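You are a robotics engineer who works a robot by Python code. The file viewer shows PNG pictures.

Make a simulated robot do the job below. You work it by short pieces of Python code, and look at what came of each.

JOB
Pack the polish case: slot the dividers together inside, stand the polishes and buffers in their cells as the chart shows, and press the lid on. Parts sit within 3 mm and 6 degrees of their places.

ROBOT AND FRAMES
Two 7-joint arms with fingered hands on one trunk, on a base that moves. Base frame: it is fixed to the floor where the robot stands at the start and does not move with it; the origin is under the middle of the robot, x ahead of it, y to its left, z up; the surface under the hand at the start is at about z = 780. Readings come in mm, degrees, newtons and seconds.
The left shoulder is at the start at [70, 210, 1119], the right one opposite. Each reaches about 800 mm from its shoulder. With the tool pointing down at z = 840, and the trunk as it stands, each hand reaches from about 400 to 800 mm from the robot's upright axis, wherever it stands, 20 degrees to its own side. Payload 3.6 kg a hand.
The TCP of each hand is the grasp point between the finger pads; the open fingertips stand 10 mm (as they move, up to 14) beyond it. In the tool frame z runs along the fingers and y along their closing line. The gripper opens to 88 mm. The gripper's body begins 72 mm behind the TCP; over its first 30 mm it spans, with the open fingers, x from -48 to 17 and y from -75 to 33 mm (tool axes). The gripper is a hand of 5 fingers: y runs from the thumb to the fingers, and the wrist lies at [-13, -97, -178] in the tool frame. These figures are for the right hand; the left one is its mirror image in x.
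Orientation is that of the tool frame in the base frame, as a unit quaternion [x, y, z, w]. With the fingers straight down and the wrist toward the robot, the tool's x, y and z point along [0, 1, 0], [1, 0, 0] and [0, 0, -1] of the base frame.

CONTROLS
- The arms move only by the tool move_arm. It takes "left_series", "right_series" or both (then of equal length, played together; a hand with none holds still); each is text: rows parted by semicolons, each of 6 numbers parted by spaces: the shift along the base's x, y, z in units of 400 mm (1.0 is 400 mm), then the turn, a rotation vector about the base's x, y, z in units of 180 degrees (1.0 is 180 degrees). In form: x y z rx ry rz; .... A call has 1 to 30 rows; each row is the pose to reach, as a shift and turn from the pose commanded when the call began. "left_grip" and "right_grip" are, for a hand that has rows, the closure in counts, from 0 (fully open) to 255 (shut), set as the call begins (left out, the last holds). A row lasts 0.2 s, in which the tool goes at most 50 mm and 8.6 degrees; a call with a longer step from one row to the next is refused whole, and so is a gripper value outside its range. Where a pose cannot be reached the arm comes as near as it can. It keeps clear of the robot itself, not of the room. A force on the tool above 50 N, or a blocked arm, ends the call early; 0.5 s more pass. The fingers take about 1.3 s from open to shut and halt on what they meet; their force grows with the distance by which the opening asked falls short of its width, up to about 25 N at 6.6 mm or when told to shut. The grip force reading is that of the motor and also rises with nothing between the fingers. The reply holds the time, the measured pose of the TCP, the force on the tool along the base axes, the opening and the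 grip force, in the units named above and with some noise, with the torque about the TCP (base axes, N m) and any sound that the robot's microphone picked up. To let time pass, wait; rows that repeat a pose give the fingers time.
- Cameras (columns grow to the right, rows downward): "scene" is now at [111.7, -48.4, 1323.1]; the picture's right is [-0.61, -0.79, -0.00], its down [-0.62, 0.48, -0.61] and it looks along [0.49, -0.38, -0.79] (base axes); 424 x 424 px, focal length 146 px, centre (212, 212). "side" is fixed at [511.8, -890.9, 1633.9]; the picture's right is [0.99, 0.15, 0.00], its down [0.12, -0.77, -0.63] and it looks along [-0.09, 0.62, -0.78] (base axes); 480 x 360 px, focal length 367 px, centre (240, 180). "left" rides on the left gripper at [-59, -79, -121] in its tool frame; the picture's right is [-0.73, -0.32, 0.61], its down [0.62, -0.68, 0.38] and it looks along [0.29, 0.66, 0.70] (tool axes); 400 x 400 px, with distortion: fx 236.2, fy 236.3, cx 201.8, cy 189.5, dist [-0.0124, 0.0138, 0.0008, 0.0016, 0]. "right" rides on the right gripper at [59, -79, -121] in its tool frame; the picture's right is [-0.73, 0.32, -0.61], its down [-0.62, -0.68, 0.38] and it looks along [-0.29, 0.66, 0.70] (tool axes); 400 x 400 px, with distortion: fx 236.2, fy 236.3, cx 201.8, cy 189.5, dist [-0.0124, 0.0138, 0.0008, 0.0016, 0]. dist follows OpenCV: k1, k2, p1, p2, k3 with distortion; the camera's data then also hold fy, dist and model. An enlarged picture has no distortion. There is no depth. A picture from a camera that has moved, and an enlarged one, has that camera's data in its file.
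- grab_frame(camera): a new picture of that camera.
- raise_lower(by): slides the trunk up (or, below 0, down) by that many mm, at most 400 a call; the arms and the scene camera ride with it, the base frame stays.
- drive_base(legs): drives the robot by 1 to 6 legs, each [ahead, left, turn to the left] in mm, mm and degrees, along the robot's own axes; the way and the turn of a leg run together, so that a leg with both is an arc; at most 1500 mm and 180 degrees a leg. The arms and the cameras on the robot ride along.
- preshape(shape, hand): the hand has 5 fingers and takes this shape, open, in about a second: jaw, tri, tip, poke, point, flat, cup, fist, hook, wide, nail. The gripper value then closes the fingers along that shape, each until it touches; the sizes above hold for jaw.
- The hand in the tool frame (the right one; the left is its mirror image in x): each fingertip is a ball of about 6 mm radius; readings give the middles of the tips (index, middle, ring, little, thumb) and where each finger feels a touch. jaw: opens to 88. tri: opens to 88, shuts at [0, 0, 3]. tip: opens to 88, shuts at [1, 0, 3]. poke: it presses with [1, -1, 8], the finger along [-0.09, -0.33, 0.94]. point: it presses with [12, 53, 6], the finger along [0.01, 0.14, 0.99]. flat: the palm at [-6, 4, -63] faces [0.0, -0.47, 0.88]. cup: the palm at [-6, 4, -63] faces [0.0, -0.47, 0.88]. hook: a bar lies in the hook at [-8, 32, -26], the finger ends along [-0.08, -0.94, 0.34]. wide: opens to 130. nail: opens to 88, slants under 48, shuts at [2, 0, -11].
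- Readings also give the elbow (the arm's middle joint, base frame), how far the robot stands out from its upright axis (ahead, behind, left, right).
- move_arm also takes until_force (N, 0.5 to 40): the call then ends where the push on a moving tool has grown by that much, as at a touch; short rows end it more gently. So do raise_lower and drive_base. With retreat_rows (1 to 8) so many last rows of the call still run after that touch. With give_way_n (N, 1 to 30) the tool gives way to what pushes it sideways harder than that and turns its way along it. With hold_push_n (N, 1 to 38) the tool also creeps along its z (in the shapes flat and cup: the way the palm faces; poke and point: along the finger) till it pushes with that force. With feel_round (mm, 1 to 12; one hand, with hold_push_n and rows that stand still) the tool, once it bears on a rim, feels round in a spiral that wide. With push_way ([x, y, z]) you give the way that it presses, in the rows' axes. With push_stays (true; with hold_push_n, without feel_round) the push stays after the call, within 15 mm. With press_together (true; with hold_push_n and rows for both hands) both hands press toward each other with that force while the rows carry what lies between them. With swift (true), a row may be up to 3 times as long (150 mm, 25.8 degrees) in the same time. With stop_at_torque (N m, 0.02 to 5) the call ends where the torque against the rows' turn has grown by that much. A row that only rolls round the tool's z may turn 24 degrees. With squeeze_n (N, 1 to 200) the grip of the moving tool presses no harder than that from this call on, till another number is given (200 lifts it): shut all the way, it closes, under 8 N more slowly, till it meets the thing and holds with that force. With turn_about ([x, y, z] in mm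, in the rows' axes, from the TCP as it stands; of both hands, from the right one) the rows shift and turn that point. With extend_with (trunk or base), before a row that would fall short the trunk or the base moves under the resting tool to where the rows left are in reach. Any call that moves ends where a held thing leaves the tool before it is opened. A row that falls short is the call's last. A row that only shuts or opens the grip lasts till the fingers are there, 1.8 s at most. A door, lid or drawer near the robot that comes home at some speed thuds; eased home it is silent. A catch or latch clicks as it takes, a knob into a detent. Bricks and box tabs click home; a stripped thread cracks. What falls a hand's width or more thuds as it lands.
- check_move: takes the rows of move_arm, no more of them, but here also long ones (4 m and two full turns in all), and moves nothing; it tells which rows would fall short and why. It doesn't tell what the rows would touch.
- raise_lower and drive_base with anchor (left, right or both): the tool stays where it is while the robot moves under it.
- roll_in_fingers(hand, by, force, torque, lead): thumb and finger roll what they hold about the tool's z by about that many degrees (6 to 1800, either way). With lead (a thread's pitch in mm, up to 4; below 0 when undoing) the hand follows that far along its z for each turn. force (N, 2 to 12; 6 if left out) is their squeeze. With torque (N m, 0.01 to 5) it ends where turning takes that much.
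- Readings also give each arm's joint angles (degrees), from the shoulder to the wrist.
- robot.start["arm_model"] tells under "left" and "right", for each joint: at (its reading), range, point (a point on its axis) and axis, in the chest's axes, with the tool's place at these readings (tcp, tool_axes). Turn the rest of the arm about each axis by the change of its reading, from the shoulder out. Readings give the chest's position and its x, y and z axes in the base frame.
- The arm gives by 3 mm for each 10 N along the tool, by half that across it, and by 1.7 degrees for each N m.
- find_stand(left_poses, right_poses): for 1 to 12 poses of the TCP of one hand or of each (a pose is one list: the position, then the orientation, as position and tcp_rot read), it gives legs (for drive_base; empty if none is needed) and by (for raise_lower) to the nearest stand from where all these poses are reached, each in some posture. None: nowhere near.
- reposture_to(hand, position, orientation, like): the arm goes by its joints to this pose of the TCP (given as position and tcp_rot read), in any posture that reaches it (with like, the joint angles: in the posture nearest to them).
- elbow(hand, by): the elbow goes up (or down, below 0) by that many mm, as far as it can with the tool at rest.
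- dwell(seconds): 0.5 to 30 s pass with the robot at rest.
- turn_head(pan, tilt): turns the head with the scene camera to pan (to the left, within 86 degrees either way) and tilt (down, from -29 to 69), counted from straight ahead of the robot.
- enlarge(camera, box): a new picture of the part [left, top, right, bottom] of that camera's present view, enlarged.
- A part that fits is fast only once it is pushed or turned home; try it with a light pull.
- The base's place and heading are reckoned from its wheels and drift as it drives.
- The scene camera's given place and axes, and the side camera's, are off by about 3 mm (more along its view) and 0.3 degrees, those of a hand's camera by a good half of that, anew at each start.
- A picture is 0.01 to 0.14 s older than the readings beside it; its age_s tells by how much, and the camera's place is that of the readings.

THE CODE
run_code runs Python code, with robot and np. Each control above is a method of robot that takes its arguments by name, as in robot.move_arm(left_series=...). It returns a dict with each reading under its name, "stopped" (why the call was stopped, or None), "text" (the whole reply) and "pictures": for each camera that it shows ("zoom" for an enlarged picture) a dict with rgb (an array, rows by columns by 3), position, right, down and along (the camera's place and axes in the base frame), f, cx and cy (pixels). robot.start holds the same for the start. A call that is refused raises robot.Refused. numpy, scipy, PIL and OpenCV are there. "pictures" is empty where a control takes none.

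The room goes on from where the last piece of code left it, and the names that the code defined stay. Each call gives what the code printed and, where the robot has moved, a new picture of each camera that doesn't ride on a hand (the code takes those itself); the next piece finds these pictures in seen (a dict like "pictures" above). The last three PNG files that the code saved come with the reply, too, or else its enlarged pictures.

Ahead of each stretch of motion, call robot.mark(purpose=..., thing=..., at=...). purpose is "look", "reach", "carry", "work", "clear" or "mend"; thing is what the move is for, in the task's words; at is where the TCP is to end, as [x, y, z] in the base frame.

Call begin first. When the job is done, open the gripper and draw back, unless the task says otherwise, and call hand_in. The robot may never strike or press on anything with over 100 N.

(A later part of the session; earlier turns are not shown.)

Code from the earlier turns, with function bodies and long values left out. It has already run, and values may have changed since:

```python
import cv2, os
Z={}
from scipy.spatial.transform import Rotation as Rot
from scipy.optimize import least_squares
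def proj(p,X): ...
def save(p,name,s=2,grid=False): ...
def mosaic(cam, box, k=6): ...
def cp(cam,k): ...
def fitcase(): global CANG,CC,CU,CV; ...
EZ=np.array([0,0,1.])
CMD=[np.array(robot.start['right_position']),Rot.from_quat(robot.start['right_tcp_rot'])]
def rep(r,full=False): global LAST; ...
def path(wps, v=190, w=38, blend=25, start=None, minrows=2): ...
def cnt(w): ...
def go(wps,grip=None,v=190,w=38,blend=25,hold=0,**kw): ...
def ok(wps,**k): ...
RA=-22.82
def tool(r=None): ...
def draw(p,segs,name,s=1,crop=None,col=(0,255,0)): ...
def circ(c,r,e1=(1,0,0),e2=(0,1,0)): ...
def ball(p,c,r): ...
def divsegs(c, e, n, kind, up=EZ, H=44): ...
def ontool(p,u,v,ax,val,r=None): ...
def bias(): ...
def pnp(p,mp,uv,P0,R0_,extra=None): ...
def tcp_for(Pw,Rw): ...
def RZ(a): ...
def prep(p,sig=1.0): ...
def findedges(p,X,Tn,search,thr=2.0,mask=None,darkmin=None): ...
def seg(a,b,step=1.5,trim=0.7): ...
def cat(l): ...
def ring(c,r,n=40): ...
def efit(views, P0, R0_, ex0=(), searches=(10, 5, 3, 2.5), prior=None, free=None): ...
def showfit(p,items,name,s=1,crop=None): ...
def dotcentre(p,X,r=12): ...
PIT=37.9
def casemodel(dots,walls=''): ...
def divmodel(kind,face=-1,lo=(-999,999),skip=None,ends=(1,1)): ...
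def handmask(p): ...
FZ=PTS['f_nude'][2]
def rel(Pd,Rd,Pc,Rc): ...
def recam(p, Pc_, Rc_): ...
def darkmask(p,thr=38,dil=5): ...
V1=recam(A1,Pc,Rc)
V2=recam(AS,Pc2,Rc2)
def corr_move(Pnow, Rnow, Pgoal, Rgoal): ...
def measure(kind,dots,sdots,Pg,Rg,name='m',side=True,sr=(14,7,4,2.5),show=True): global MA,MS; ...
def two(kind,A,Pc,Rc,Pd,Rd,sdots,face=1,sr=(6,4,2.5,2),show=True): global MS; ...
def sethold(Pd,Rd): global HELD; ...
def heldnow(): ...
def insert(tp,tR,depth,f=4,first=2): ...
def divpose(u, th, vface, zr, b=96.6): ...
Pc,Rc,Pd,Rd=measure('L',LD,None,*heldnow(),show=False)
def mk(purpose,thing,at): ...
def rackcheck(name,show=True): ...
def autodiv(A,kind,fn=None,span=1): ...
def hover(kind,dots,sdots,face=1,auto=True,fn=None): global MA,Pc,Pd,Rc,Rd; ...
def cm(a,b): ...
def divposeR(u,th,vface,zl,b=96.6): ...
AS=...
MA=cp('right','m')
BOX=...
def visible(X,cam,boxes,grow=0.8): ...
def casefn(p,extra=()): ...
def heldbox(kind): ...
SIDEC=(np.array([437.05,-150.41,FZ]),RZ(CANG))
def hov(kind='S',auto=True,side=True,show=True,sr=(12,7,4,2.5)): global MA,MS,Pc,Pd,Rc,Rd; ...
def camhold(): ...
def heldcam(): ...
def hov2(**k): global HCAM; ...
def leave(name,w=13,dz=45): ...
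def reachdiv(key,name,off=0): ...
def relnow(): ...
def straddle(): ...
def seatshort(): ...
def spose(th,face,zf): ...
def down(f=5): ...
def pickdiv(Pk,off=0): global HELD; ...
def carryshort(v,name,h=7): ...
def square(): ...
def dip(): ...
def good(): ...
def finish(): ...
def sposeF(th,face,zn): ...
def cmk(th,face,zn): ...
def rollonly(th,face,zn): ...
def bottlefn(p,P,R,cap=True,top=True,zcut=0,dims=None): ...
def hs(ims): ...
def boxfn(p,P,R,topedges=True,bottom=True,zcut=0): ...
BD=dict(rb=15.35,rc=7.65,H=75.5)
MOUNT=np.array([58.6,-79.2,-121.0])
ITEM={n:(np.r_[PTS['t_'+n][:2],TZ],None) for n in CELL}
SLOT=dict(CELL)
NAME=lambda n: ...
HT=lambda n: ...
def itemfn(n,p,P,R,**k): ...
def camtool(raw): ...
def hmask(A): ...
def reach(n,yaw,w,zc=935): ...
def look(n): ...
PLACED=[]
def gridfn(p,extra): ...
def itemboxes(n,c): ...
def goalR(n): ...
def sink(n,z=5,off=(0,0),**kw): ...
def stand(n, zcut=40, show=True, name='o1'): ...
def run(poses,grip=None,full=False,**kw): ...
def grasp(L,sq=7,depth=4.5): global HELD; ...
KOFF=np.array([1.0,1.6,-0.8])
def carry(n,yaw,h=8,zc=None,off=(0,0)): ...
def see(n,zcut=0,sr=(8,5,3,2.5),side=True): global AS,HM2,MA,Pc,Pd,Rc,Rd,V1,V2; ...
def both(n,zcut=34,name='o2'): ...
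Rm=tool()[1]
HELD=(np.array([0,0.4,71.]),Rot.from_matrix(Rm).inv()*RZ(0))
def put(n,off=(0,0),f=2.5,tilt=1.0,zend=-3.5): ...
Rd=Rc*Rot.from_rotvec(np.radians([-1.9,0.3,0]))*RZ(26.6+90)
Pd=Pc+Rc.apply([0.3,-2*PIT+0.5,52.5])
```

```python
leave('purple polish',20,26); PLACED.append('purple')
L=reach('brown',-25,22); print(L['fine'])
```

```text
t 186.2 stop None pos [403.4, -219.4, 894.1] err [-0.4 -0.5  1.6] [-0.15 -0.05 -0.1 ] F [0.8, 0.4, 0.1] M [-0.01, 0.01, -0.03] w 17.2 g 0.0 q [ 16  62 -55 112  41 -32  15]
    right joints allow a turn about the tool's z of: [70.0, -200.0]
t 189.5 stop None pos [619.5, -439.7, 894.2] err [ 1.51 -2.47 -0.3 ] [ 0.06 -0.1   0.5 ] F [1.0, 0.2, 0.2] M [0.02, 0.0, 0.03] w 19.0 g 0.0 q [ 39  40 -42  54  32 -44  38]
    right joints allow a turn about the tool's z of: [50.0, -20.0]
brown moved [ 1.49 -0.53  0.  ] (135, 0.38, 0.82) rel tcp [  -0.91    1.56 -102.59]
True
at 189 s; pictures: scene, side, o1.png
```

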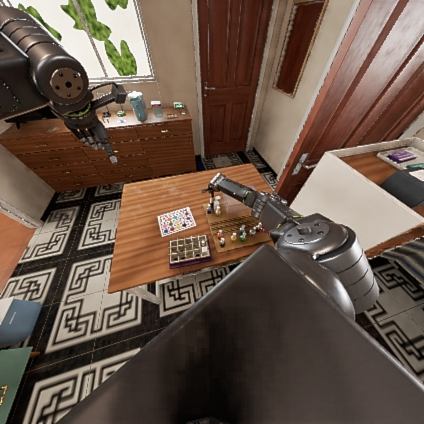

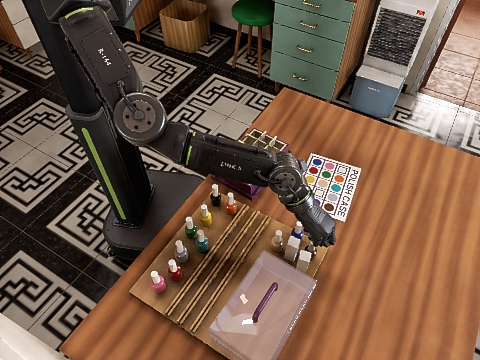

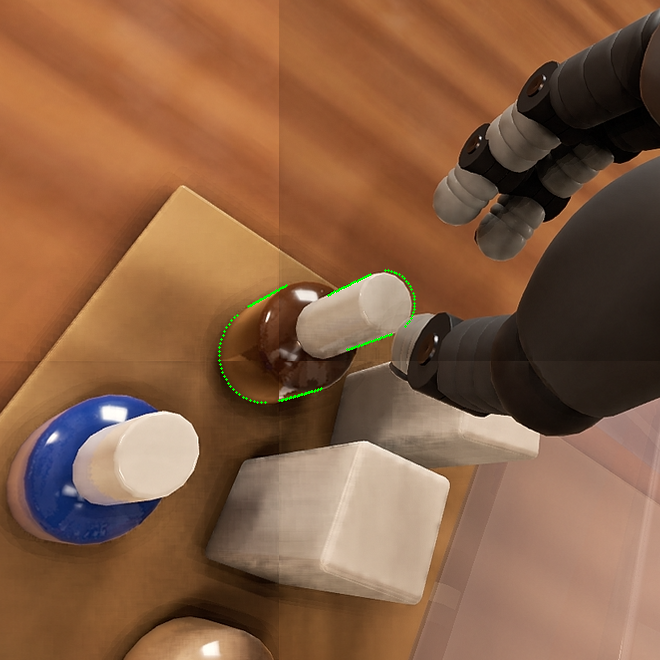

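```python
def grasp(L,sq=8,depth=4.5,w=None):
    global HELD
    n=L['n']; P,Rm=tool(); yo=0.9 if n[0]=='B' else 0.0
    p=CMD[0]+L['d']+EZ*(HT(n)-depth)+Rm[:,1]*yo
    go([(p,CMD[1])],grip=None if w is None else cnt(w),v=80)
    r=run([tuple(CMD)]*2,grip=255,squeeze_n=sq); print(r['right_fingertips'])
    a=ITEM[n][1]; Rm=tool()[1]; yaw=np.degrees(np.arctan2(Rm[1,1],Rm[0,1]))
    HELD=(np.array([0,-yo if n[0]=='B' else 0.5,HT(n)-depth]),Rot.from_matrix(Rm).inv()*RZ(a if a is not None else yaw))
    t=r['right_touch']; good=sum(hasattr(t[k],'__len__') and len(t[k])==3 for k in(0,1,4))==3
    print('three contacts',good); return good
if grasp(L,w=26):
    r=carry('brown',CANG+50); S_=see('brown')
```

```text
t 190.3 stop None pos [619.8, -436.0, 862.2] err [ 2.72 -0.33 -0.71] [-0.  -0.   0.5] F [-0.5, -0.3, 0.1] M [-0.01, -0.03, -0.01] w 22.3 g 0.1 q [ 40  36 -42  45  32 -39  36]
    right joints allow a turn about the tool's z of: [40.0, -10.0]
t 191.7 stop None pos [619.7, -435.9, 862.2] err [ 2.62 -0.23 -0.71] [-0.  -0.   0.5] F [0.3, 0.3, -0.2] M [0.01, 0.02, -0.01] w 9.1 g 8.1 q [ 40  36 -42  45  32 -39  36]
    right_mean force: [0.29, 0.04, 0.14]
    right_touch: [[4.6, 6.0, 3.6], [-5.0, 6.5, 3.7], -, -, [0.1, -5.3, 1.5]]
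    right joints allow a turn about the tool's z of: [40.0, -10.0]
[[8.4, 8.6, 4.0], [-7.6, 10.3, 3.1], [-20.9, -5.9, -50.2], [-30.4, -5.4, -54.9], [0.2, -11.0, 1.8]]
three contacts True
t 195.5 stop None pos [435.8, -232.6, 921.0] err [ 0.74 -0.04  0.91] [0.06 0.1  0.11] F [-0.4, 0.5, -0.1] M [0.0, -0.02, 0.0] w 9.4 g 8.1 q [ 17  61 -50 114  32 -44  32]
    right_mean force: [-0.07, -0.22, -0.26]
    right_touch: [[5.6, 6.1, 3.0], [-5.1, 6.9, 3.3], -, -, [0.5, -7.2, 1.8]]
    right joints allow a turn about the tool's z of: [40.0, -200.0]
case [ 437.98 -149.15  796.34] [ 0.01 -0.6   0.06] (618, 0.34, 0.77)
hand bottom [-1.6  -1.11 53.49] grip [  1.25   1.7  121.87] axis [2.38 2.35] yaw -39.9 (103, 0.31, 0.93)
two  bottom [-1.75 -1.13 54.17] grip [ -0.11   1.34 122.6 ] axis [1.36 2.07] yaw -39.9 (232, 0.39, 0.85)
held [-2.1  -0.8  70.24] axis in tool [0.61 1.85]
at 196 s; pictures: scene, side, o1.png
```

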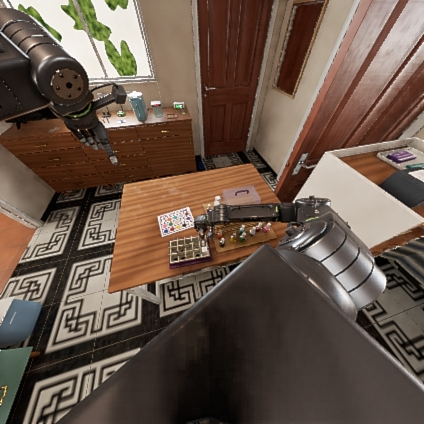

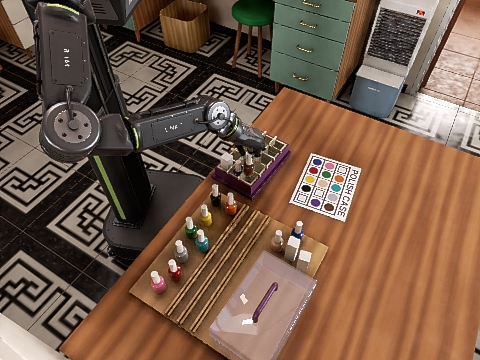

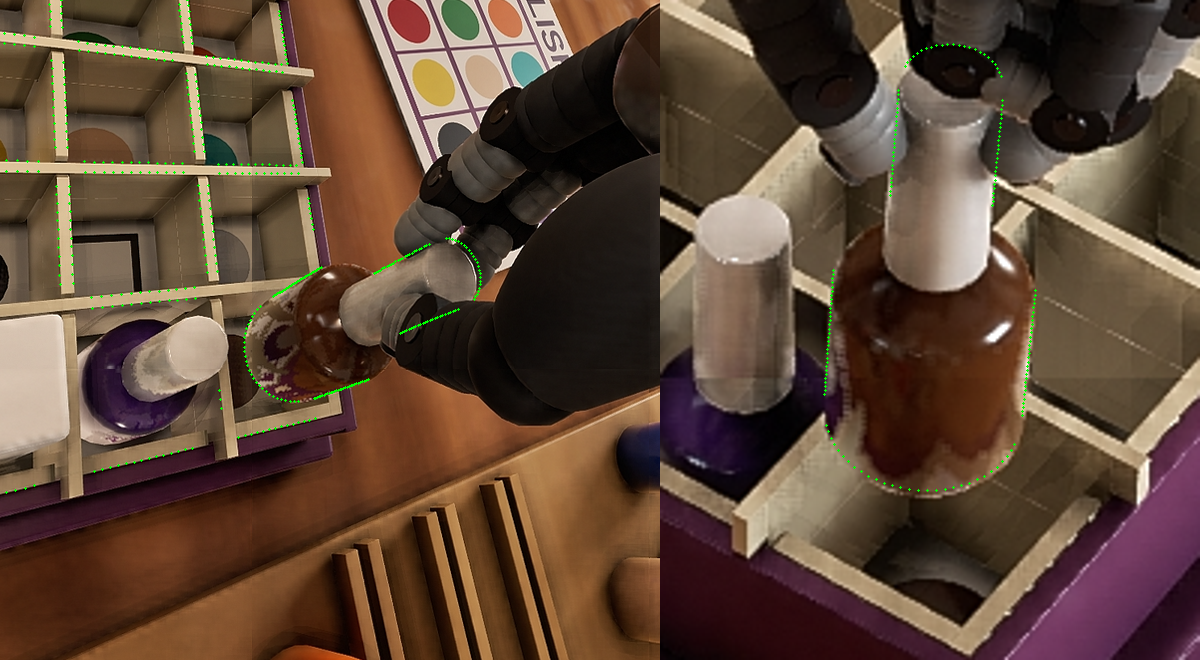

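```python
z,r=put('brown',tilt=0.7)
if z<3.5:
    leave('brown polish',22,26); PLACED.append('brown')
    L=reach('black',5,26); print(L['fine'])
```

```text
t 198.9 stop stopped in row 15 (right hand): the force on the tool changed by as much as was asked; the commanded pose now lies on the row's line, as far along as the tool got pos [436.6, -232.0, 867.5] err [0. 0. 0.] [0. 0. 0.] F [-0.3, -1.2, 1.0] M [-0.03, -0.01, 0.03] w 9.3 g 8.3 q [ 13  56 -51 106  25 -36  32]
    right_touch: [[3.8, 5.7, 3.0], [-5.6, 6.8, 3.0], -, -, [-0.1, -7.2, 1.9]]
    right joints allow a turn about the tool's z of: [60.0, -20.0]
    stopped in row 15 (right hand): the force on the tool changed by as much as was asked; the commanded pose now lies on the row's line, as far along as the tool got
bottom now at 0.7
t 201.1 stop None pos [435.4, -232.6, 892.7] err [-1.2 -0.6 -0.8] [0. 0. 0.] F [0.0, 0.1, -0.5] M [0.0, -0.02, 0.01] w 22.3 g 0.1 q [ 14  58 -50 110  27 -39  33]
    right joints allow a turn about the tool's z of: [80.0, -200.0]
t 203.3 stop None pos [354.8, -310.2, 895.0] err [-0.71 -1.12  0.5 ] [ 0.16  0.01 -0.06] F [-0.4, 0.3, 0.2] M [0.02, -0.02, 0.01] w 25.7 g 0.0 q [-10  73 -39 121   6 -40  68]
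    right joints allow a turn about the tool's z of: [40.0, -20.0]
black moved [ 0.16 -0.51  0.  ] (133, 0.5, 0.84) rel tcp [   1.03    0.72 -103.34]
True
at 203 s; pictures: scene, side, o1.png
```

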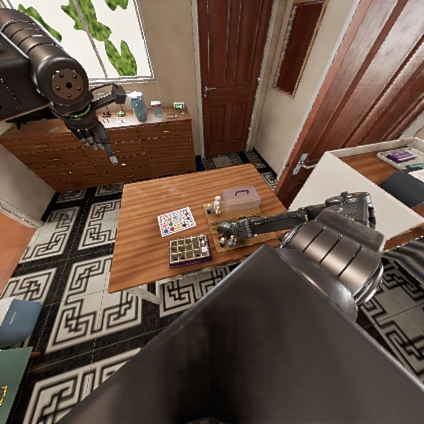

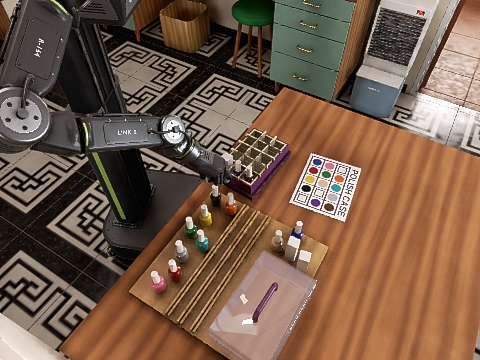

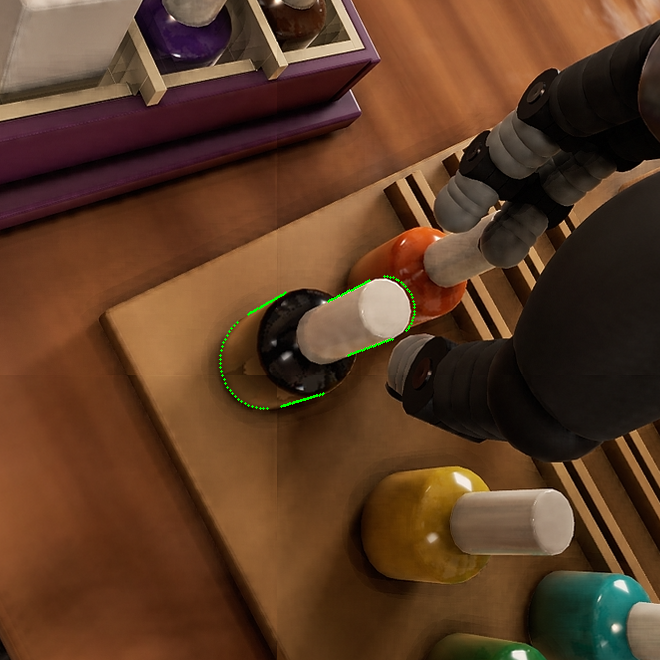

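```python
if grasp(L):
    r=carry('black',CANG+45); S_=see('black')
```

```text
t 204.4 stop None pos [354.3, -308.5, 864.3] err [-2.24 -0.13  2.14] [ 0.   -0.   -0.06] F [1.0, -0.6, -0.1] M [0.01, -0.03, -0.01] w 25.7 g 0.1 q [-10  68 -40 116   3 -38  66]
    right joints allow a turn about the tool's z of: [50.0, -30.0]
t 206.0 stop None pos [353.6, -307.9, 865.0] err [-2.94  0.47  2.84] [ 0.   -0.   -0.06] F [0.1, 0.1, 0.2] M [-0.03, -0.02, 0.02] w 7.3 g 5.8 q [-10  68 -40 115   3 -38  66]
    right_mean force: [0.03, -0.12, 0.24]
    right_touch: [[5.0, 6.5, 4.6], [-3.8, 5.2, 3.0], -, -, [0.6, -7.8, 3.7]]
    right joints allow a turn about the tool's z of: [50.0, -30.0]
[[6.8, 8.7, 3.6], [-8.5, 7.6, 3.2], [-20.8, -5.7, -48.3], [-30.1, -6.2, -53.7], [-1.4, -12.0, 3.1]]
three contacts True
t 209.0 stop None pos [390.0, -166.5, 919.5] err [ 1.4  -1.14  1.82] [ 0.25 -0.04  0.08] F [0.7, -0.2, 0.0] M [0.02, 0.01, 0.0] w 7.1 g 5.4 q [  8  52 -48 124  14 -58  45]
    right_mean force: [0.11, 0.05, -0.43]
    right_touch: [[4.9, 6.2, 3.5], [-5.1, 5.7, 3.2], -, -, [0.5, -7.9, 3.0]]
    right joints allow a turn about the tool's z of: [30.0, -240.0]
case [ 438.8  -149.97  795.16] [-1.29 -0.31 -0.41] (426, 0.25, 0.91)
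hand bottom [ 1.94 -0.84 52.47] grip [  3.4   -0.27 120.95] axis [1.22 0.48] yaw -44.5 (80, 0.26, 0.86)
two  bottom [ 1.75 -0.89 52.59] grip [  4.53  -0.02 121.03] axis [2.33 0.73] yaw -44.5 (193, 0.42, 0.83)
held [-0.69 -1.3  70.85] axis in tool [0.39 2.39]
at 209 s; pictures: scene, side, o1.png
```

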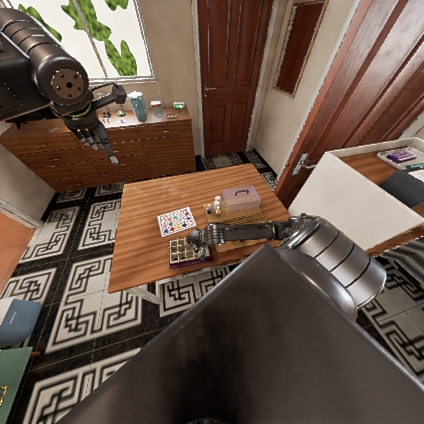

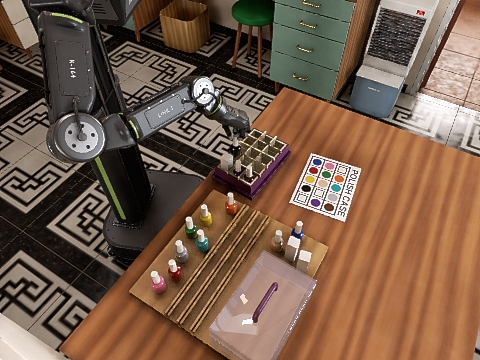

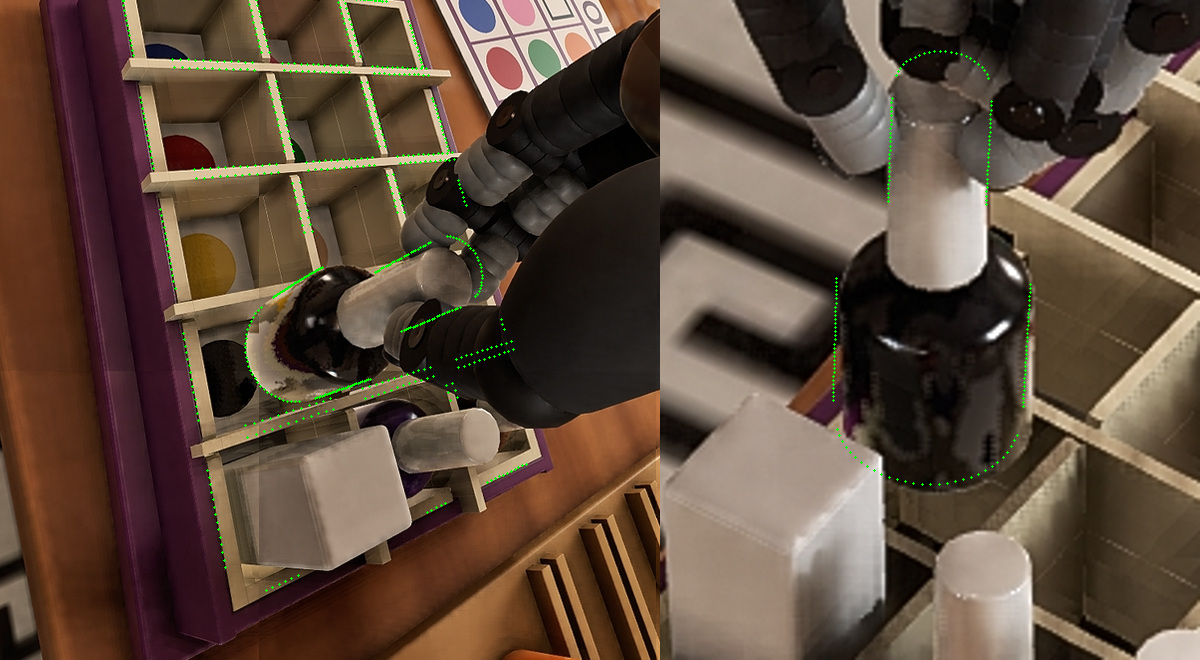

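```python
print(MOUNT, SIDEC[0], SIDEC[1].as_rotvec(degrees=True))
```

```text
[  58.6  -79.2 -121. ] [ 437.05 -150.41  797.31] [  0.     0.   -26.69]
at 209 s; pictures: none, as the robot has not moved
```

```python
from scipy.optimize import minimize
def grads(p,sig):
    k='_g%.1f'%sig
    if k not in p:
        lab=cv2.GaussianBlur(cv2.cvtColor(p['rgb'].astype(np.float32)/255,cv2.COLOR_RGB2LAB),(0,0),sig)
        p[k]=np.dstack([cv2.Sobel(lab,cv2.CV_32F,1,0,ksize=3)/8,cv2.Sobel(lab,cv2.CV_32F,0,1,ksize=3)/8])*sig
    return p[k]
def samp(G,uv):
    x=np.clip(uv[:,0]-0.5,0,G.shape[1]-1.001); y=np.clip(uv[:,1]-0.5,0,G.shape[0]-1.001); x0=x.astype(int); y0=y.astype(int); a=(x-x0)[:,None]; b=(y-y0)[:,None]
    return G[y0,x0]*(1-a)*(1-b)+G[y0,x0+1]*a*(1-b)+G[y0+1,x0]*(1-a)*b+G[y0+1,x0+1]*a*b
def inview(p,X,mask):
    uv=proj(p,X); H,W=mask.shape; g=(uv[:,0]>12)&(uv[:,1]>12)&(uv[:,0]<W-12)&(uv[:,1]<H-12)
    return g&~mask[np.clip(uv[:,1].astype(int),0,H-1),np.clip(uv[:,0].astype(int),0,W-1)]
def normals(p,X,Tn,out=None):
    uv=proj(p,X); t=proj(p,X+Tn*0.1)-uv; t/=np.linalg.norm(t,axis=1,keepdims=True)+1e-9; n=np.c_[-t[:,1],t[:,0]]
    if out is not None: n*=np.sign(((proj(p,X+out*0.1)-uv)*n).sum(1))[:,None]
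    return n
def gridpts(cam,extra):
    X,Tn,O=[],[],[]
    def add(a,b,o,bx):
        x,t=seg(a,b,2.5); g=visible(x+[0,0,1.0 if bx else 0],cam,(BOX[4:] if bx else [])+extra); X.append(x[g]);Tn.append(t[g]);O.append(np.tile(o,(g.sum(),1)))
    for sg in(1,-1):
        for j in range(-2,3): add((sg*59.5,j*PIT-13,33.2),(sg*59.5,j*PIT+13,33.2),(sg,0,0),1)
        for i in range(-1,2): add((i*PIT-13,sg*97.5,33.2),(i*PIT+13,sg*97.5,33.2),(0,sg,0),1)
        d=sg*1.5
        for v in(-1.5,-.5,.5,1.5):
            for i in range(-1,2): add((i*PIT-14,v*PIT+d,44),(i*PIT+14,v*PIT+d,44),(0,sg,0),0)
        for u in(-.5,.5):
            for j in range(-2,3): add((u*PIT+d,j*PIT-14,44),(u*PIT+d,j*PIT+14,44),(sg,0,0),0)
    return np.vstack(X),np.vstack(Tn),np.vstack(O).astype(float)
KROT=np.array([0.0,-0.5,0.08])
def casefit(A,hm,ex,ctr):
    P0=CC+EZ*FZ+KOFF; R0_=Rot.from_rotvec(np.radians(KROT))*RZ(CANG); X,Tn,O=gridpts(R0_.inv().apply(A['position']-P0),ex)
    g=inview(A,P0+R0_.apply(X),hm); X,Tn,O=X[g],Tn[g],O[g]; nn=normals(A,P0+R0_.apply(X),R0_.apply(Tn),R0_.apply(O))
    w=np.exp(-0.5*(np.linalg.norm(X[:,:2]-ctr[:2],axis=1)/90)**2); w/=w.sum(); c0=P0+R0_.apply(ctr); Xr=R0_.apply(X-ctr)
    def sc(x,sig):
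        Gs=samp(grads(A,sig),proj(A,c0+x[:3]+Rot.from_rotvec(np.radians(x[3:])).apply(Xr))); return (w*np.tanh(-(Gs[:,0]*nn[:,0]+Gs[:,3]*nn[:,1])/6)).sum()
    sg=np.array([2.5,2.5,1.5,.4,.4,.25]); E=lambda x,sig:-sc(x,sig)+0.006*((x/sg)**2).sum()
    C=[np.array([a,b,0,0,0,0.]) for a in np.arange(-4.5,4.6,0.75) for b in np.arange(-4.5,4.6,0.75)]; e=[E(x,2.5) for x in C]; x=C[int(np.argmin(e))]
    for sig in(2.5,1.5): x=minimize(lambda y:E(y*sg,sig),x/sg,method='BFGS',options=dict(eps=0.01,maxiter=60)).x*sg
    R=Rot.from_rotvec(np.radians(x[3:]))*R0_; P=c0+x[:3]-R.apply(ctr); return P,R,x,round(sc(x,1.5),2),X
def esc(V,mask,fn,P,R,sat=5.):
    X,Tn=fn(()); g=inview(V,P+R.apply(X),mask); X,Tn=X[g],Tn[g]
    if len(X)<5: return (lambda P,R,sig:0.),0
    nn=normals(V,P+R.apply(X),R.apply(Tn))
    def f(P,R,sig):
        Gs=samp(grads(V,sig),proj(V,P+R.apply(X))); return np.tanh(np.linalg.norm(Gs[:,:3]*nn[:,:1]+Gs[:,3:]*nn[:,1:],axis=1)/sat).sum()/130
    return f,len(X)
def sidemask(n,V2,extra):
    m=darkmask(AS,dil=5) if n not in('black','brown') else np.zeros(AS['rgb'].shape[:2],bool); mm=np.zeros(m.shape,np.uint8)
    for X in extra: cv2.fillConvexPoly(mm,cv2.convexHull(proj(V2,X).astype(np.int32)),1)
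    return m|(mm>0)
def corners(lo,hi): return np.array([[a,b,c] for a in(lo[0],hi[0]) for b in(lo[1],hi[1]) for c in(lo[2],hi[2])],float)
def see(n,zcut=0,side=True):
    global MA,Pc,Rc,Pd,Rd,HM2,V1,V2,AS,HELD
    Z['m']=mosaic('right',[0,0,400,400],k=3); MA=A=cp('right','m'); HM2=hm=hmask(A)
    Pt,Rm=camtool(Z['m']); P=Pt+Rm@HELD[0]; R=Rot.from_matrix(Rm)*HELD[1]; i,j=SLOT[n]; cell=np.array([i*PIT,j*PIT,0])
    pb=sum([itemboxes(m,np.array([SLOT[m][0]*PIT,SLOT[m][1]*PIT,0])) for m in PLACED],[])
    c=RZ(CANG).inv().apply(P-(CC+EZ*FZ+KOFF)); ex=pb+[(a-3,b+3) for a,b in itemboxes(n,c)]
    Pc,Rc,x,s,GX=casefit(A,hm,ex,cell+EZ*44); print('case',x,s,len(GX))
    V1=recam(A,Pc,Rc); Z['ms']=mosaic('side',[210,110,300,205]); AS=cp('side','ms'); V2=recam(AS,SIDEC[0]+[0.14,0.45,0],SIDEC[1])
    Pr,Rr=Rc.inv().apply(P-Pc),Rc.inv()*R; g=np.array([0,0,HT(n)-7.]); G=Pr+Rr.apply(g)
    def visfn(V):
        X,Tn=itemfn(n,V,Pr,Rr,zcut=zcut)(()); k=visible(Pr+Rr.apply(X),V['position'],pb+(BOX if Pr[2]<44 else []),grow=0.5); return lambda e:(X[k],Tn[k])
    f1,f2=visfn(V1),visfn(V2); s1,n1=esc(V1,hm,f1,Pr,Rr); s2,n2=esc(V2,sidemask(n,V2,[]),f2,Pr,Rr)
    sg=np.array([1.,1.,1.,2.5,2.5,2.5 if n[0]=='B' else 0.01])
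    def pose(x): R_=Rot.from_rotvec(np.radians(x[3:]))*Rr; return G+x[:3]-R_.apply(g),R_
    out={}
    for tag,w2 in(('hand',0.),('two ',1.)):
        if w2 and not side: continue
        E=lambda x,sig:-s1(*pose(x),sig)-(w2*s2(*pose(x),sig) if w2 else 0)+0.008*((x/sg)**2).sum()
        C=[np.array([0,0,0,a,b,0.]) for a in np.arange(-5,5.1,1) for b in np.arange(-5,5.1,1)]; x=C[int(np.argmin([E(x,3.) for x in C]))]
        for sig in(3.,1.5): x=minimize(lambda y:E(y*sg,sig),x/sg,method='BFGS',options=dict(eps=0.01,maxiter=60)).x*sg
        P_,R_=pose(x); out[tag]=P_-cell
        print(tag,'bottom',P_-cell,'grip moved',x[:3],'axis',np.degrees(R_.apply([0,0,1])[:2]),'yaw',round((R_.as_euler('ZYX',degrees=True)[0]+45)%90-45,1),'sc',round(s1(P_,R_,1.5)*130/max(n1,1),2),n1,round(s2(P_,R_,1.5)*130/max(n2,1),2),n2)
    Pd,Rd=Pc+Rc.apply(P_),Rc*R_; HELD=(Rm.T@(Pd-Pt),Rot.from_matrix(Rm).inv()*Rd); print('held',HELD[0],'axis in tool',np.degrees(HELD[1].apply([0,0,1])[:2]))
    u,v=proj(V1,P_+g*0.4)[0].astype(int); u2,v2=proj(V2,P_+g*0.35)[0].astype(int)
    save(hs([showfit(V1,[P_+R_.apply(f1(())[0]),GX],None,1,(u-330,v-330,u+330,v+330)),showfit(V2,[P_+R_.apply(f2(())[0])],None,3,(u2-90,v2-110,u2+90,v2+110))]),'o1',1)
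    return dict(e=P_-cell,Rr=R_,out=out,s=s)
Rm=tool()[1]; HELD=(np.array([0,0.0,71.]),Rot.from_matrix(Rm).inv()*RZ(0))
S_=see('black')
```

```text
case [ 0.29 -0.62 -0.5  -0.1   0.17 -0.04] 0.96 412
hand bottom [ 4.58 -0.29 52.47] grip moved [0.34 0.87 0.25] axis [-1.35  2.31] yaw 26.7 sc 0.73 81 0.62 155
two  bottom [ 2.01 -1.42 52.43] grip moved [0.17 1.11 0.15] axis [0.66 3.46] yaw 26.6 sc 0.73 81 0.67 155
held [-1.93 -2.25 70.71] axis in tool [2.4  2.75]
at 209 s; pictures: o1.png
```

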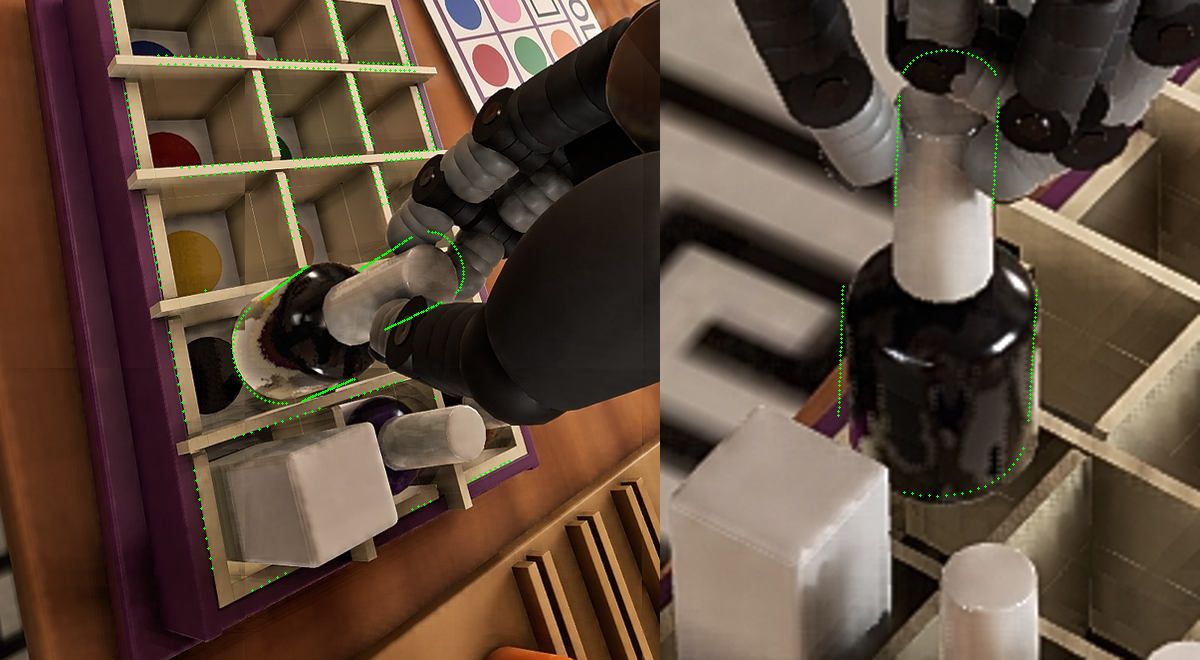

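```python
ZCB=43.0
def bottlefn2(p,P,R,zcut=0,zcb=None,body=True):
    cam=R.inv().apply(p['position']-P); a0=np.arctan2(cam[1],cam[0]); dist=np.hypot(*cam[:2]); rb,rc,H=BD['rb'],BD['rc'],BD['H']; zb=zcb or ZCB; l=[]
    for r_,z0,z1,st in (((rb,max(3,zcut),33,1.3),) if body and zcut<30 else ())+((rc,zb+2,73,0.9),):
        da=np.arccos(min(r_/dist,0.99))
        for sg in(1,-1):
            d=np.array([np.cos(a0+sg*da),np.sin(a0+sg*da),0]); x,t=seg((0,0,z0),(0,0,z1),st); l.append((x+d*r_,t))
    arc=lambda r_,z,t:(np.c_[r_*np.cos(t),r_*np.sin(t),0*t+z],np.c_[-np.sin(t),np.cos(t),0*t])
    if zcut==0 and body: l.append(arc(rb-0.3,0.6,a0+np.linspace(-1.2,1.2,26)))
    l.append(arc(rc-0.3,H-0.2,a0+np.pi+np.linspace(-1.3,1.3,20))); l.append(arc(rc-0.1,zb,a0+np.linspace(-1.3,1.3,26)))
    XT=cat(l); return lambda e:XT
# calibrate the cap's lower rim on the standing purple and brown bottles (side view)
for m in('purple','brown'):
    cell=np.array([SLOT[m][0]*PIT,SLOT[m][1]*PIT,0.]); res=[]
    for zb in np.arange(40,48,0.5):
        f,_=esc(V2,np.zeros(AS['rgb'].shape[:2],bool),bottlefn2(V2,cell,RZ(0),zcb=zb,body=False),cell,RZ(0))
        C=[np.array([a,b,0.]) for a in np.arange(-2.5,2.6,.5) for b in np.arange(-2.5,2.6,.5)]; x=C[int(np.argmax([f(cell+x,RZ(0),2.) for x in C]))]
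        o=minimize(lambda y:-f(cell+[y[0],y[1],0],RZ(0),1.5),x[:2],method='Nelder-Mead'); res.append((round(-o.fun,3),zb,o.x.round(2)))
    print(m,sorted(res,key=lambda t:-t[0])[:3])
```

```text
purple [(np.float64(0.785), np.float64(40.0), array([ 1.45, -0.47])), (np.float64(0.77), np.float64(40.5), array([ 1.55, -0.59])), (np.float64(0.768), np.float64(41.0), array([ 1.66, -0.75]))]
brown [(np.float64(0.792), np.float64(40.0), array([0.1, 0.7])), (np.float64(0.778), np.float64(40.5), array([0.23, 0.51])), (np.float64(0.776), np.float64(41.0), array([0.36, 0.32]))]
at 209 s; pictures: none, as the robot has not moved
```

```python
ims=[]
for m in('purple','brown'):
    cell=np.array([SLOT[m][0]*PIT,SLOT[m][1]*PIT,0.]); res=[]
    for zb in np.arange(36,43,0.5):
        f,_=esc(V2,np.zeros(AS['rgb'].shape[:2],bool),bottlefn2(V2,cell,RZ(0),zcb=zb,body=False),cell,RZ(0))
        C=[np.array([a,b,0.]) for a in np.arange(-2.5,2.6,.5) for b in np.arange(-2.5,2.6,.5)]; x=C[int(np.argmax([f(cell+x,RZ(0),2.) for x in C]))]
        o=minimize(lambda y:-f(cell+[y[0],y[1],0],RZ(0),1.5),x[:2],method='Nelder-Mead'); res.append((round(-o.fun,3),zb,o.x.round(2)))
    res=sorted(res,key=lambda t:-t[0]); print(m,res[:4])
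    u,v=proj(V2,cell+EZ*55)[0].astype(int); ims.append(showfit(V2,[cell+np.r_[res[0][2],0]+bottlefn2(V2,cell,RZ(0),zcb=res[0][1],body=False)(())[0]],None,5,(u-50,v-60,u+50,v+60)))
save(hs(ims),'o2',1)
```

```text
purple [(np.float64(0.809), np.float64(37.5), array([0.83, 0.39])), (np.float64(0.809), np.float64(38.5), array([1.09, 0.01])), (np.float64(0.803), np.float64(38.0), array([0.92, 0.02])), (np.float64(0.798), np.float64(39.0), array([ 1.24, -0.21]))]
brown [(np.float64(0.815), np.float64(38.5), array([-0.21,  1.22])), (np.float64(0.814), np.float64(37.5), array([-0.37,  1.67])), (np.float64(0.81), np.float64(38.0), array([-0.29,  1.43])), (np.float64(0.805), np.float64(39.5), array([0.07, 0.79]))]
at 209 s; pictures: o2.png
```

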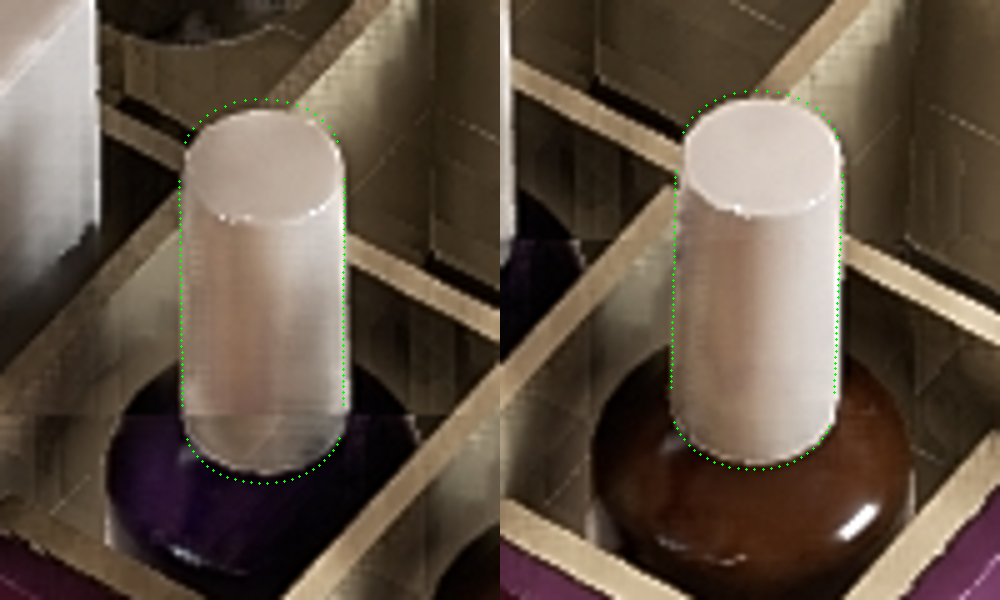

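```python
ZCB=40.7
def bottlefn2(p,P,R,zcut=0,body=True):
    cam=R.inv().apply(p['position']-P); a0=np.arctan2(cam[1],cam[0]); dist=np.hypot(*cam[:2]); rb,H=BD['rb'],BD['H']; r0,r1=7.85,7.55; l=[]
    for ra,rb_,z0,z1,st in (((rb,rb,max(3,zcut),33,1.3),) if body and zcut<30 else ())+((r0,r1,ZCB+1.5,73.5,0.9),):
        da=np.arccos(min(ra/dist,0.99))
        for sg in(1,-1):
            d=np.array([np.cos(a0+sg*da),np.sin(a0+sg*da),0]); l.append(seg(d*ra+[0,0,z0],d*rb_+[0,0,z1],st))
    arc=lambda r_,z,t:(np.c_[r_*np.cos(t),r_*np.sin(t),0*t+z],np.c_[-np.sin(t),np.cos(t),0*t])
    if zcut==0 and body: l.append(arc(rb-0.3,0.6,a0+np.linspace(-1.2,1.2,26)))
    l.append(arc(r1-0.2,H-0.2,a0+np.pi+np.linspace(-1.3,1.3,20))); l.append(arc(r0-0.1,ZCB,a0+np.linspace(-1.3,1.3,26)))
    XT=cat(l); return lambda e:XT
def itemfn2(n,p,P,R,**k): return boxfn(p,P,R,**k) if n[0]=='B' else bottlefn2(p,P,R,**k)
def fine(views,pose,x,sg,searches=(4,3,2.5),pw=1.5):
    for sr in searches:
        P,R=pose(x); data=[]
        for p,fn,mask in views:
            X,Tn=fn(()); q,n,g=findedges(p,P+R.apply(X),R.apply(Tn),sr,mask=mask); data.append((p,X[g],q[g],n[g]))
        fs=max(0.6,sr/5)
        def raw(y):
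            P,R=pose(y); return np.concatenate([((proj(p,P+R.apply(X))-q)*n).sum(1) for p,X,q,n in data if len(X)])
        def res(y):
            r=raw(y); return np.r_[np.sign(r)*fs*np.sqrt(np.log1p((r/fs)**2)),pw*y/sg]
        x=least_squares(res,x,x_scale=sg).x
    r=np.abs(raw(x)); return x,(tuple(len(d[1]) for d in data),round(float(np.median(r)),2),round(float((r<1).mean()),2))
def see(n,zcut=0,side=True):
    global MA,Pc,Rc,Pd,Rd,HM2,V1,V2,AS,HELD
    Z['m']=mosaic('right',[0,0,400,400],k=3); MA=A=cp('right','m'); HM2=hm=hmask(A)
    Pt,Rm=camtool(Z['m']); P=Pt+Rm@HELD[0]; R=Rot.from_matrix(Rm)*HELD[1]; i,j=SLOT[n]; cell=np.array([i*PIT,j*PIT,0])
    pb=sum([itemboxes(m,np.array([SLOT[m][0]*PIT,SLOT[m][1]*PIT,0])) for m in PLACED],[])
    c=RZ(CANG).inv().apply(P-(CC+EZ*FZ+KOFF)); ex=pb+[(a-3,b+3) for a,b in itemboxes(n,c)]
    Pc,Rc,x,s,GX=casefit(A,hm,ex,cell+EZ*44); print('case',x,s,len(GX))
    V1=recam(A,Pc,Rc); Z['ms']=mosaic('side',[210,110,300,205]); AS=cp('side','ms'); V2=recam(AS,SIDEC[0]+[0.14,0.45,0],SIDEC[1])
    Pr,Rr=Rc.inv().apply(P-Pc),Rc.inv()*R; g=np.array([0,0,HT(n)-7.]); G=Pr+Rr.apply(g)
    def visfn(V):
        X,Tn=itemfn2(n,V,Pr,Rr,zcut=zcut)(()); k=visible(Pr+Rr.apply(X),V['position'],pb+(BOX if Pr[2]<44 else []),grow=0.5); return lambda e:(X[k],Tn[k])
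    m2=darkmask(AS,dil=5)
    if n in('black','brown'): m2[int(proj(V2,Pr+Rr.apply([0,0,56]))[0][1]):]=False
    f1,f2=visfn(V1),visfn(V2); s1,n1=esc(V1,hm,f1,Pr,Rr,sat=10); s2,n2=esc(V2,m2,f2,Pr,Rr,sat=10)
    sg=np.array([1.,1.,1.5,2.5,2.5,2.5 if n[0]=='B' else 0.01])
    def pose(x): R_=Rot.from_rotvec(np.radians(x[3:]))*Rr; return G+x[:3]-R_.apply(g),R_
    out={}
    for tag,w2 in(('hand',0.),('two ',1.)):
        if w2 and not side: continue
        E=lambda x,sig:-s1(*pose(x),sig)-(w2*s2(*pose(x),sig) if w2 else 0)+0.008*((x/sg)**2).sum()
        C=[np.array([0,0,zz,a,b,0.]) for a in np.arange(-4.5,4.6,1.5) for b in np.arange(-4.5,4.6,1.5) for zz in(-2,0,2)]; x=C[int(np.argmin([E(x,3.) for x in C]))]
        for sig in(3.,2.): x=minimize(lambda y:E(y*sg,sig),x/sg,method='BFGS',options=dict(eps=0.01,maxiter=60)).x*sg
        x,st=fine([(V1,f1,hm)]+([(V2,f2,m2)] if w2 else []),pose,x,sg)
        P_,R_=pose(x); out[tag]=P_-cell
        print(tag,'bottom',P_-cell,'grip moved',x[:3],'axis',np.degrees(R_.apply([0,0,1])[:2]),'yaw',round((R_.as_euler('ZYX',degrees=True)[0]+45)%90-45,1),st)
    Pd,Rd=Pc+Rc.apply(P_),Rc*R_; HELD=(Rm.T@(Pd-Pt),Rot.from_matrix(Rm).inv()*Rd); print('held',HELD[0],'axis in tool',np.degrees(HELD[1].apply([0,0,1])[:2]))
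    u,v=proj(V1,P_+g*0.4)[0].astype(int); u2,v2=proj(V2,P_+g*0.35)[0].astype(int)
    save(hs([showfit(V1,[P_+R_.apply(f1(())[0]),GX],None,1,(u-330,v-330,u+330,v+330)),showfit(V2,[P_+R_.apply(f2(())[0])],None,3,(u2-90,v2-110,u2+90,v2+110))]),'o1',1)
    return dict(e=P_-cell,Rr=R_,out=out,s=s,st=st)
Rm=tool()[1]; HELD=(np.array([0,0.0,73.5]),Rot.from_matrix(Rm).inv()*RZ(0))
S_=see('black')
```

```text
case [ 0.28 -0.61 -0.5  -0.09  0.18 -0.04] 0.96 412
hand bottom [ 2.69  0.29 50.68] grip moved [ 0.09 -0.4   1.03] axis [0.02 0.77] yaw 26.7 ((62,), 0.3, 0.81)
two  bottom [ 3.53  0.27 48.7 ] grip moved [-0.08 -0.58 -0.96] axis [-0.83  0.64] yaw 26.7 ((60, 109), 0.37, 0.85)
held [-1.82  0.02 74.44] axis in tool [ 1.45 -0.29]
at 209 s; pictures: o1.png
```

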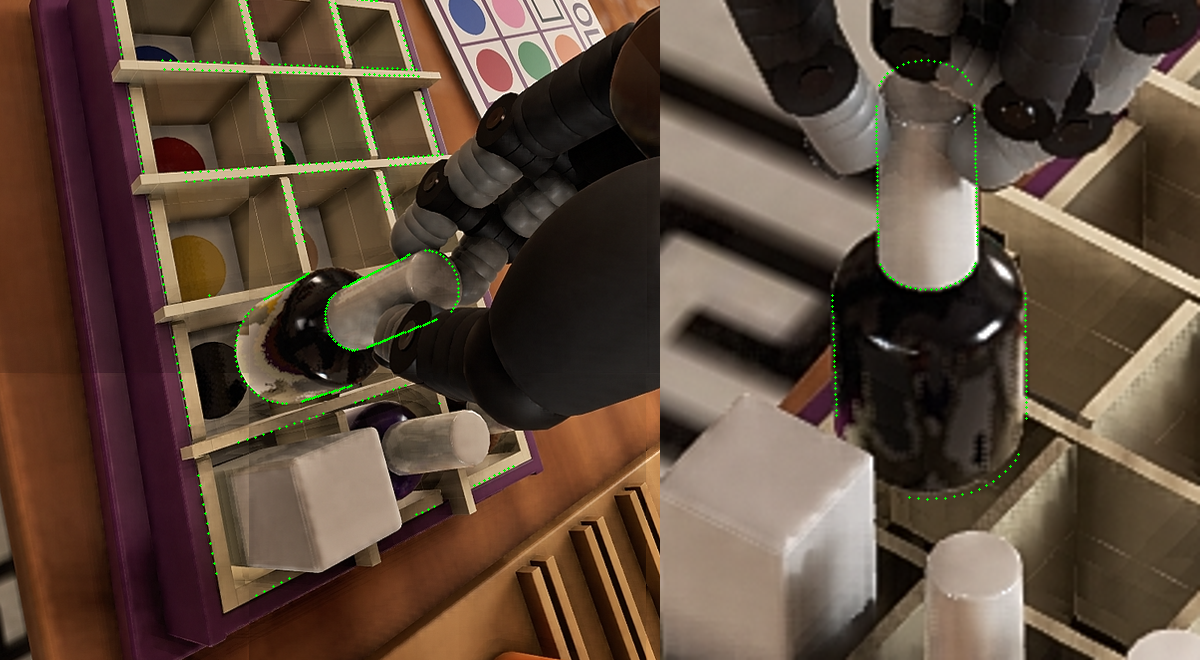

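```python
Pd=Pc+Rc.apply([-PIT+3.1,-PIT+0.3,49.5])
z,r=put('black',tilt=0.5)
if z<3.5:
    leave('black polish',22,26); PLACED.append('black')
    L=reach('B3',RA+12.6,37); print(L['fine'])
```

```text
t 212.3 stop stopped in row 14 (right hand): the force on the tool changed by as much as was asked; the commanded pose now lies on the row's line, as far along as the tool got pos [386.3, -165.2, 870.4] err [0. 0. 0.] [0. 0. 0.] F [0.3, -1.0, 0.4] M [-0.01, 0.01, 0.01] w 7.5 g 6.5 q [  6  48 -50 116   9 -51  45]
    right_touch: [[4.3, 5.4, 3.1], [-4.2, 4.9, 2.2], -, -, [0.3, -8.1, 2.9]]
    right joints allow a turn about the tool's z of: [70.0, -240.0]
    stopped in row 14 (right hand): the force on the tool changed by as much as was asked; the commanded pose now lies on the row's line, as far along as the tool got
bottom now at 0.4
t 214.5 stop None pos [385.2, -163.9, 894.4] err [-1.1  1.3 -2. ] [0. 0. 0.] F [0.5, 0.7, -0.6] M [0.02, 0.02, -0.01] w 22.7 g 0.0 q [  7  50 -49 120  11 -55  45]
    right joints allow a turn about the tool's z of: [60.0, -250.0]
t 218.5 stop None pos [599.6, -478.3, 890.3] err [-0.6  -1.27 -2.4 ] [ 0.    0.   -0.01] F [0.3, -0.2, -0.5] M [-0.02, -0.02, 0.02] w 36.2 g 0.0 q [ 38  45 -40  49  56 -36   5]
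    right joints allow a turn about the tool's z of: [70.0, 0.0]
B3 moved [-0.08  2.49 -4.02] (153, 0.18, 0.82) rel tcp [  1.09   2.5  -99.9 ]
True
at 219 s; pictures: scene, side, o1.png
```

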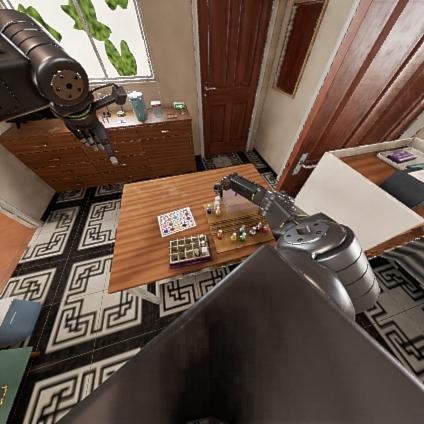

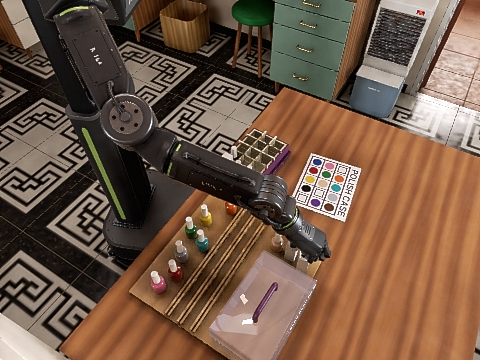

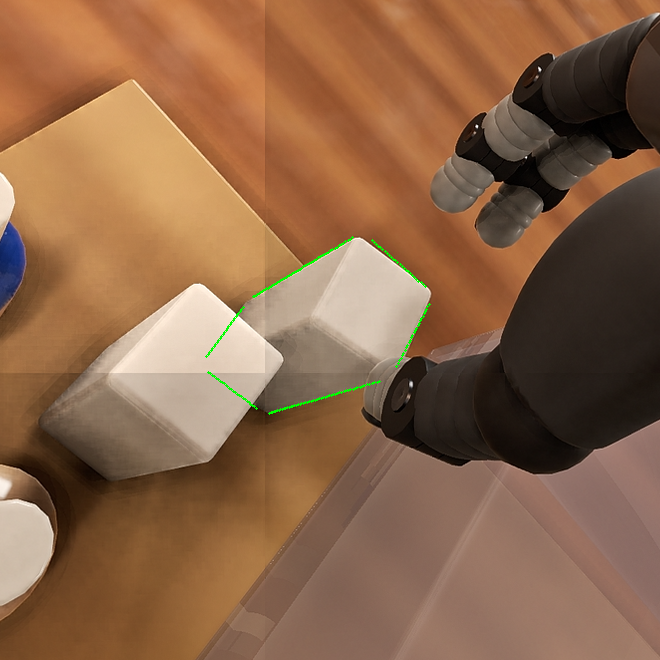

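```python
GONE=set(PLACED)
def look(n,new=True,name='o1'):
    P,a=ITEM[n]
    if new: Z['m']=mosaic('right',[0,0,400,400],k=3)
    A=cp('right','m'); R=RZ(a or 0); hm=hmask(A); X,Tn=itemfn2(n,A,P,R)(())
    ob=sum([itemboxes(m,RZ(RA).inv().apply(ITEM[m][0])) for m in ITEM if m!=n and m not in PLACED],[])
    k=visible(RZ(RA).inv().apply(P+R.apply(X)),RZ(RA).inv().apply(A['position']),ob,grow=1.5); fn=lambda e:(X[k],Tn[k])
    s1,n1=esc(A,hm,fn,P,R,sat=10); sg=np.array([3.,3.,1.2,.01,.01,3 if a is not None else 0.01])
    def pose(x): return P+x[:3],Rot.from_rotvec(np.radians(x[3:]))*R
    E=lambda x,sig:-s1(*pose(x),sig)+0.008*((x/sg)**2).sum()
    C=[np.array([p,q,0,0,0,0.]) for p in np.arange(-5,5.1,1) for q in np.arange(-5,5.1,1)]; x=C[int(np.argmin([E(x,3.) for x in C]))]
    for sig in(3.,2.): x=minimize(lambda y:E(y*sg,sig),x/sg,method='BFGS',options=dict(eps=0.01,maxiter=60)).x*sg
    x,st=fine([(A,fn,hm)],pose,x,sg); P2,R2=pose(x)
    Pt,Rm=camtool(Z['m']); d=P2-Pt; print(n,'moved',x[[0,1,2,5]],st,'rel tcp',d,'in tool',Rm.T@(d+EZ*(HT(n)-5)))
    u,v=proj(A,P+EZ*45)[0].astype(int); showfit(A,[P2+R2.apply(fn(())[0])],name,1,(u-330,v-330,u+330,v+330))
    return dict(n=n,d=d,R=R2,st=st,x=x,P=P2,fine=st[0][0]>45 and st[2]>0.7 and np.hypot(*x[:2])<4.5)
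L=look('B3'); L2=look('B2',False,'o2')
Pt,Rm=camtool(Z['m'])
print([(Rm.T@(L2['P']+L2['R'].apply([13*a,13*b,0])-L['P'])).round(1)[:2] for a,b in((1,-1),(-1,-1),(1,1))])
```

```text
B3 moved [ 0.66  1.34 -2.23  0.1 ] ((150,), 0.12, 1.0) rel tcp [   1.83    1.35 -102.13] in tool [ 1.65  1.56 33.43]
B2 moved [ 0.2   2.31 -0.99 -0.47] ((215,), 0.26, 0.87) rel tcp [ -27.03   35.21 -100.89] in tool [ 29.86 -32.85  32.19]
[array([ 13.5, -23.4]), array([ 17.2, -49.2]), array([ 39.2, -19.7])]
at 219 s; pictures: o1.png, o2.png
```

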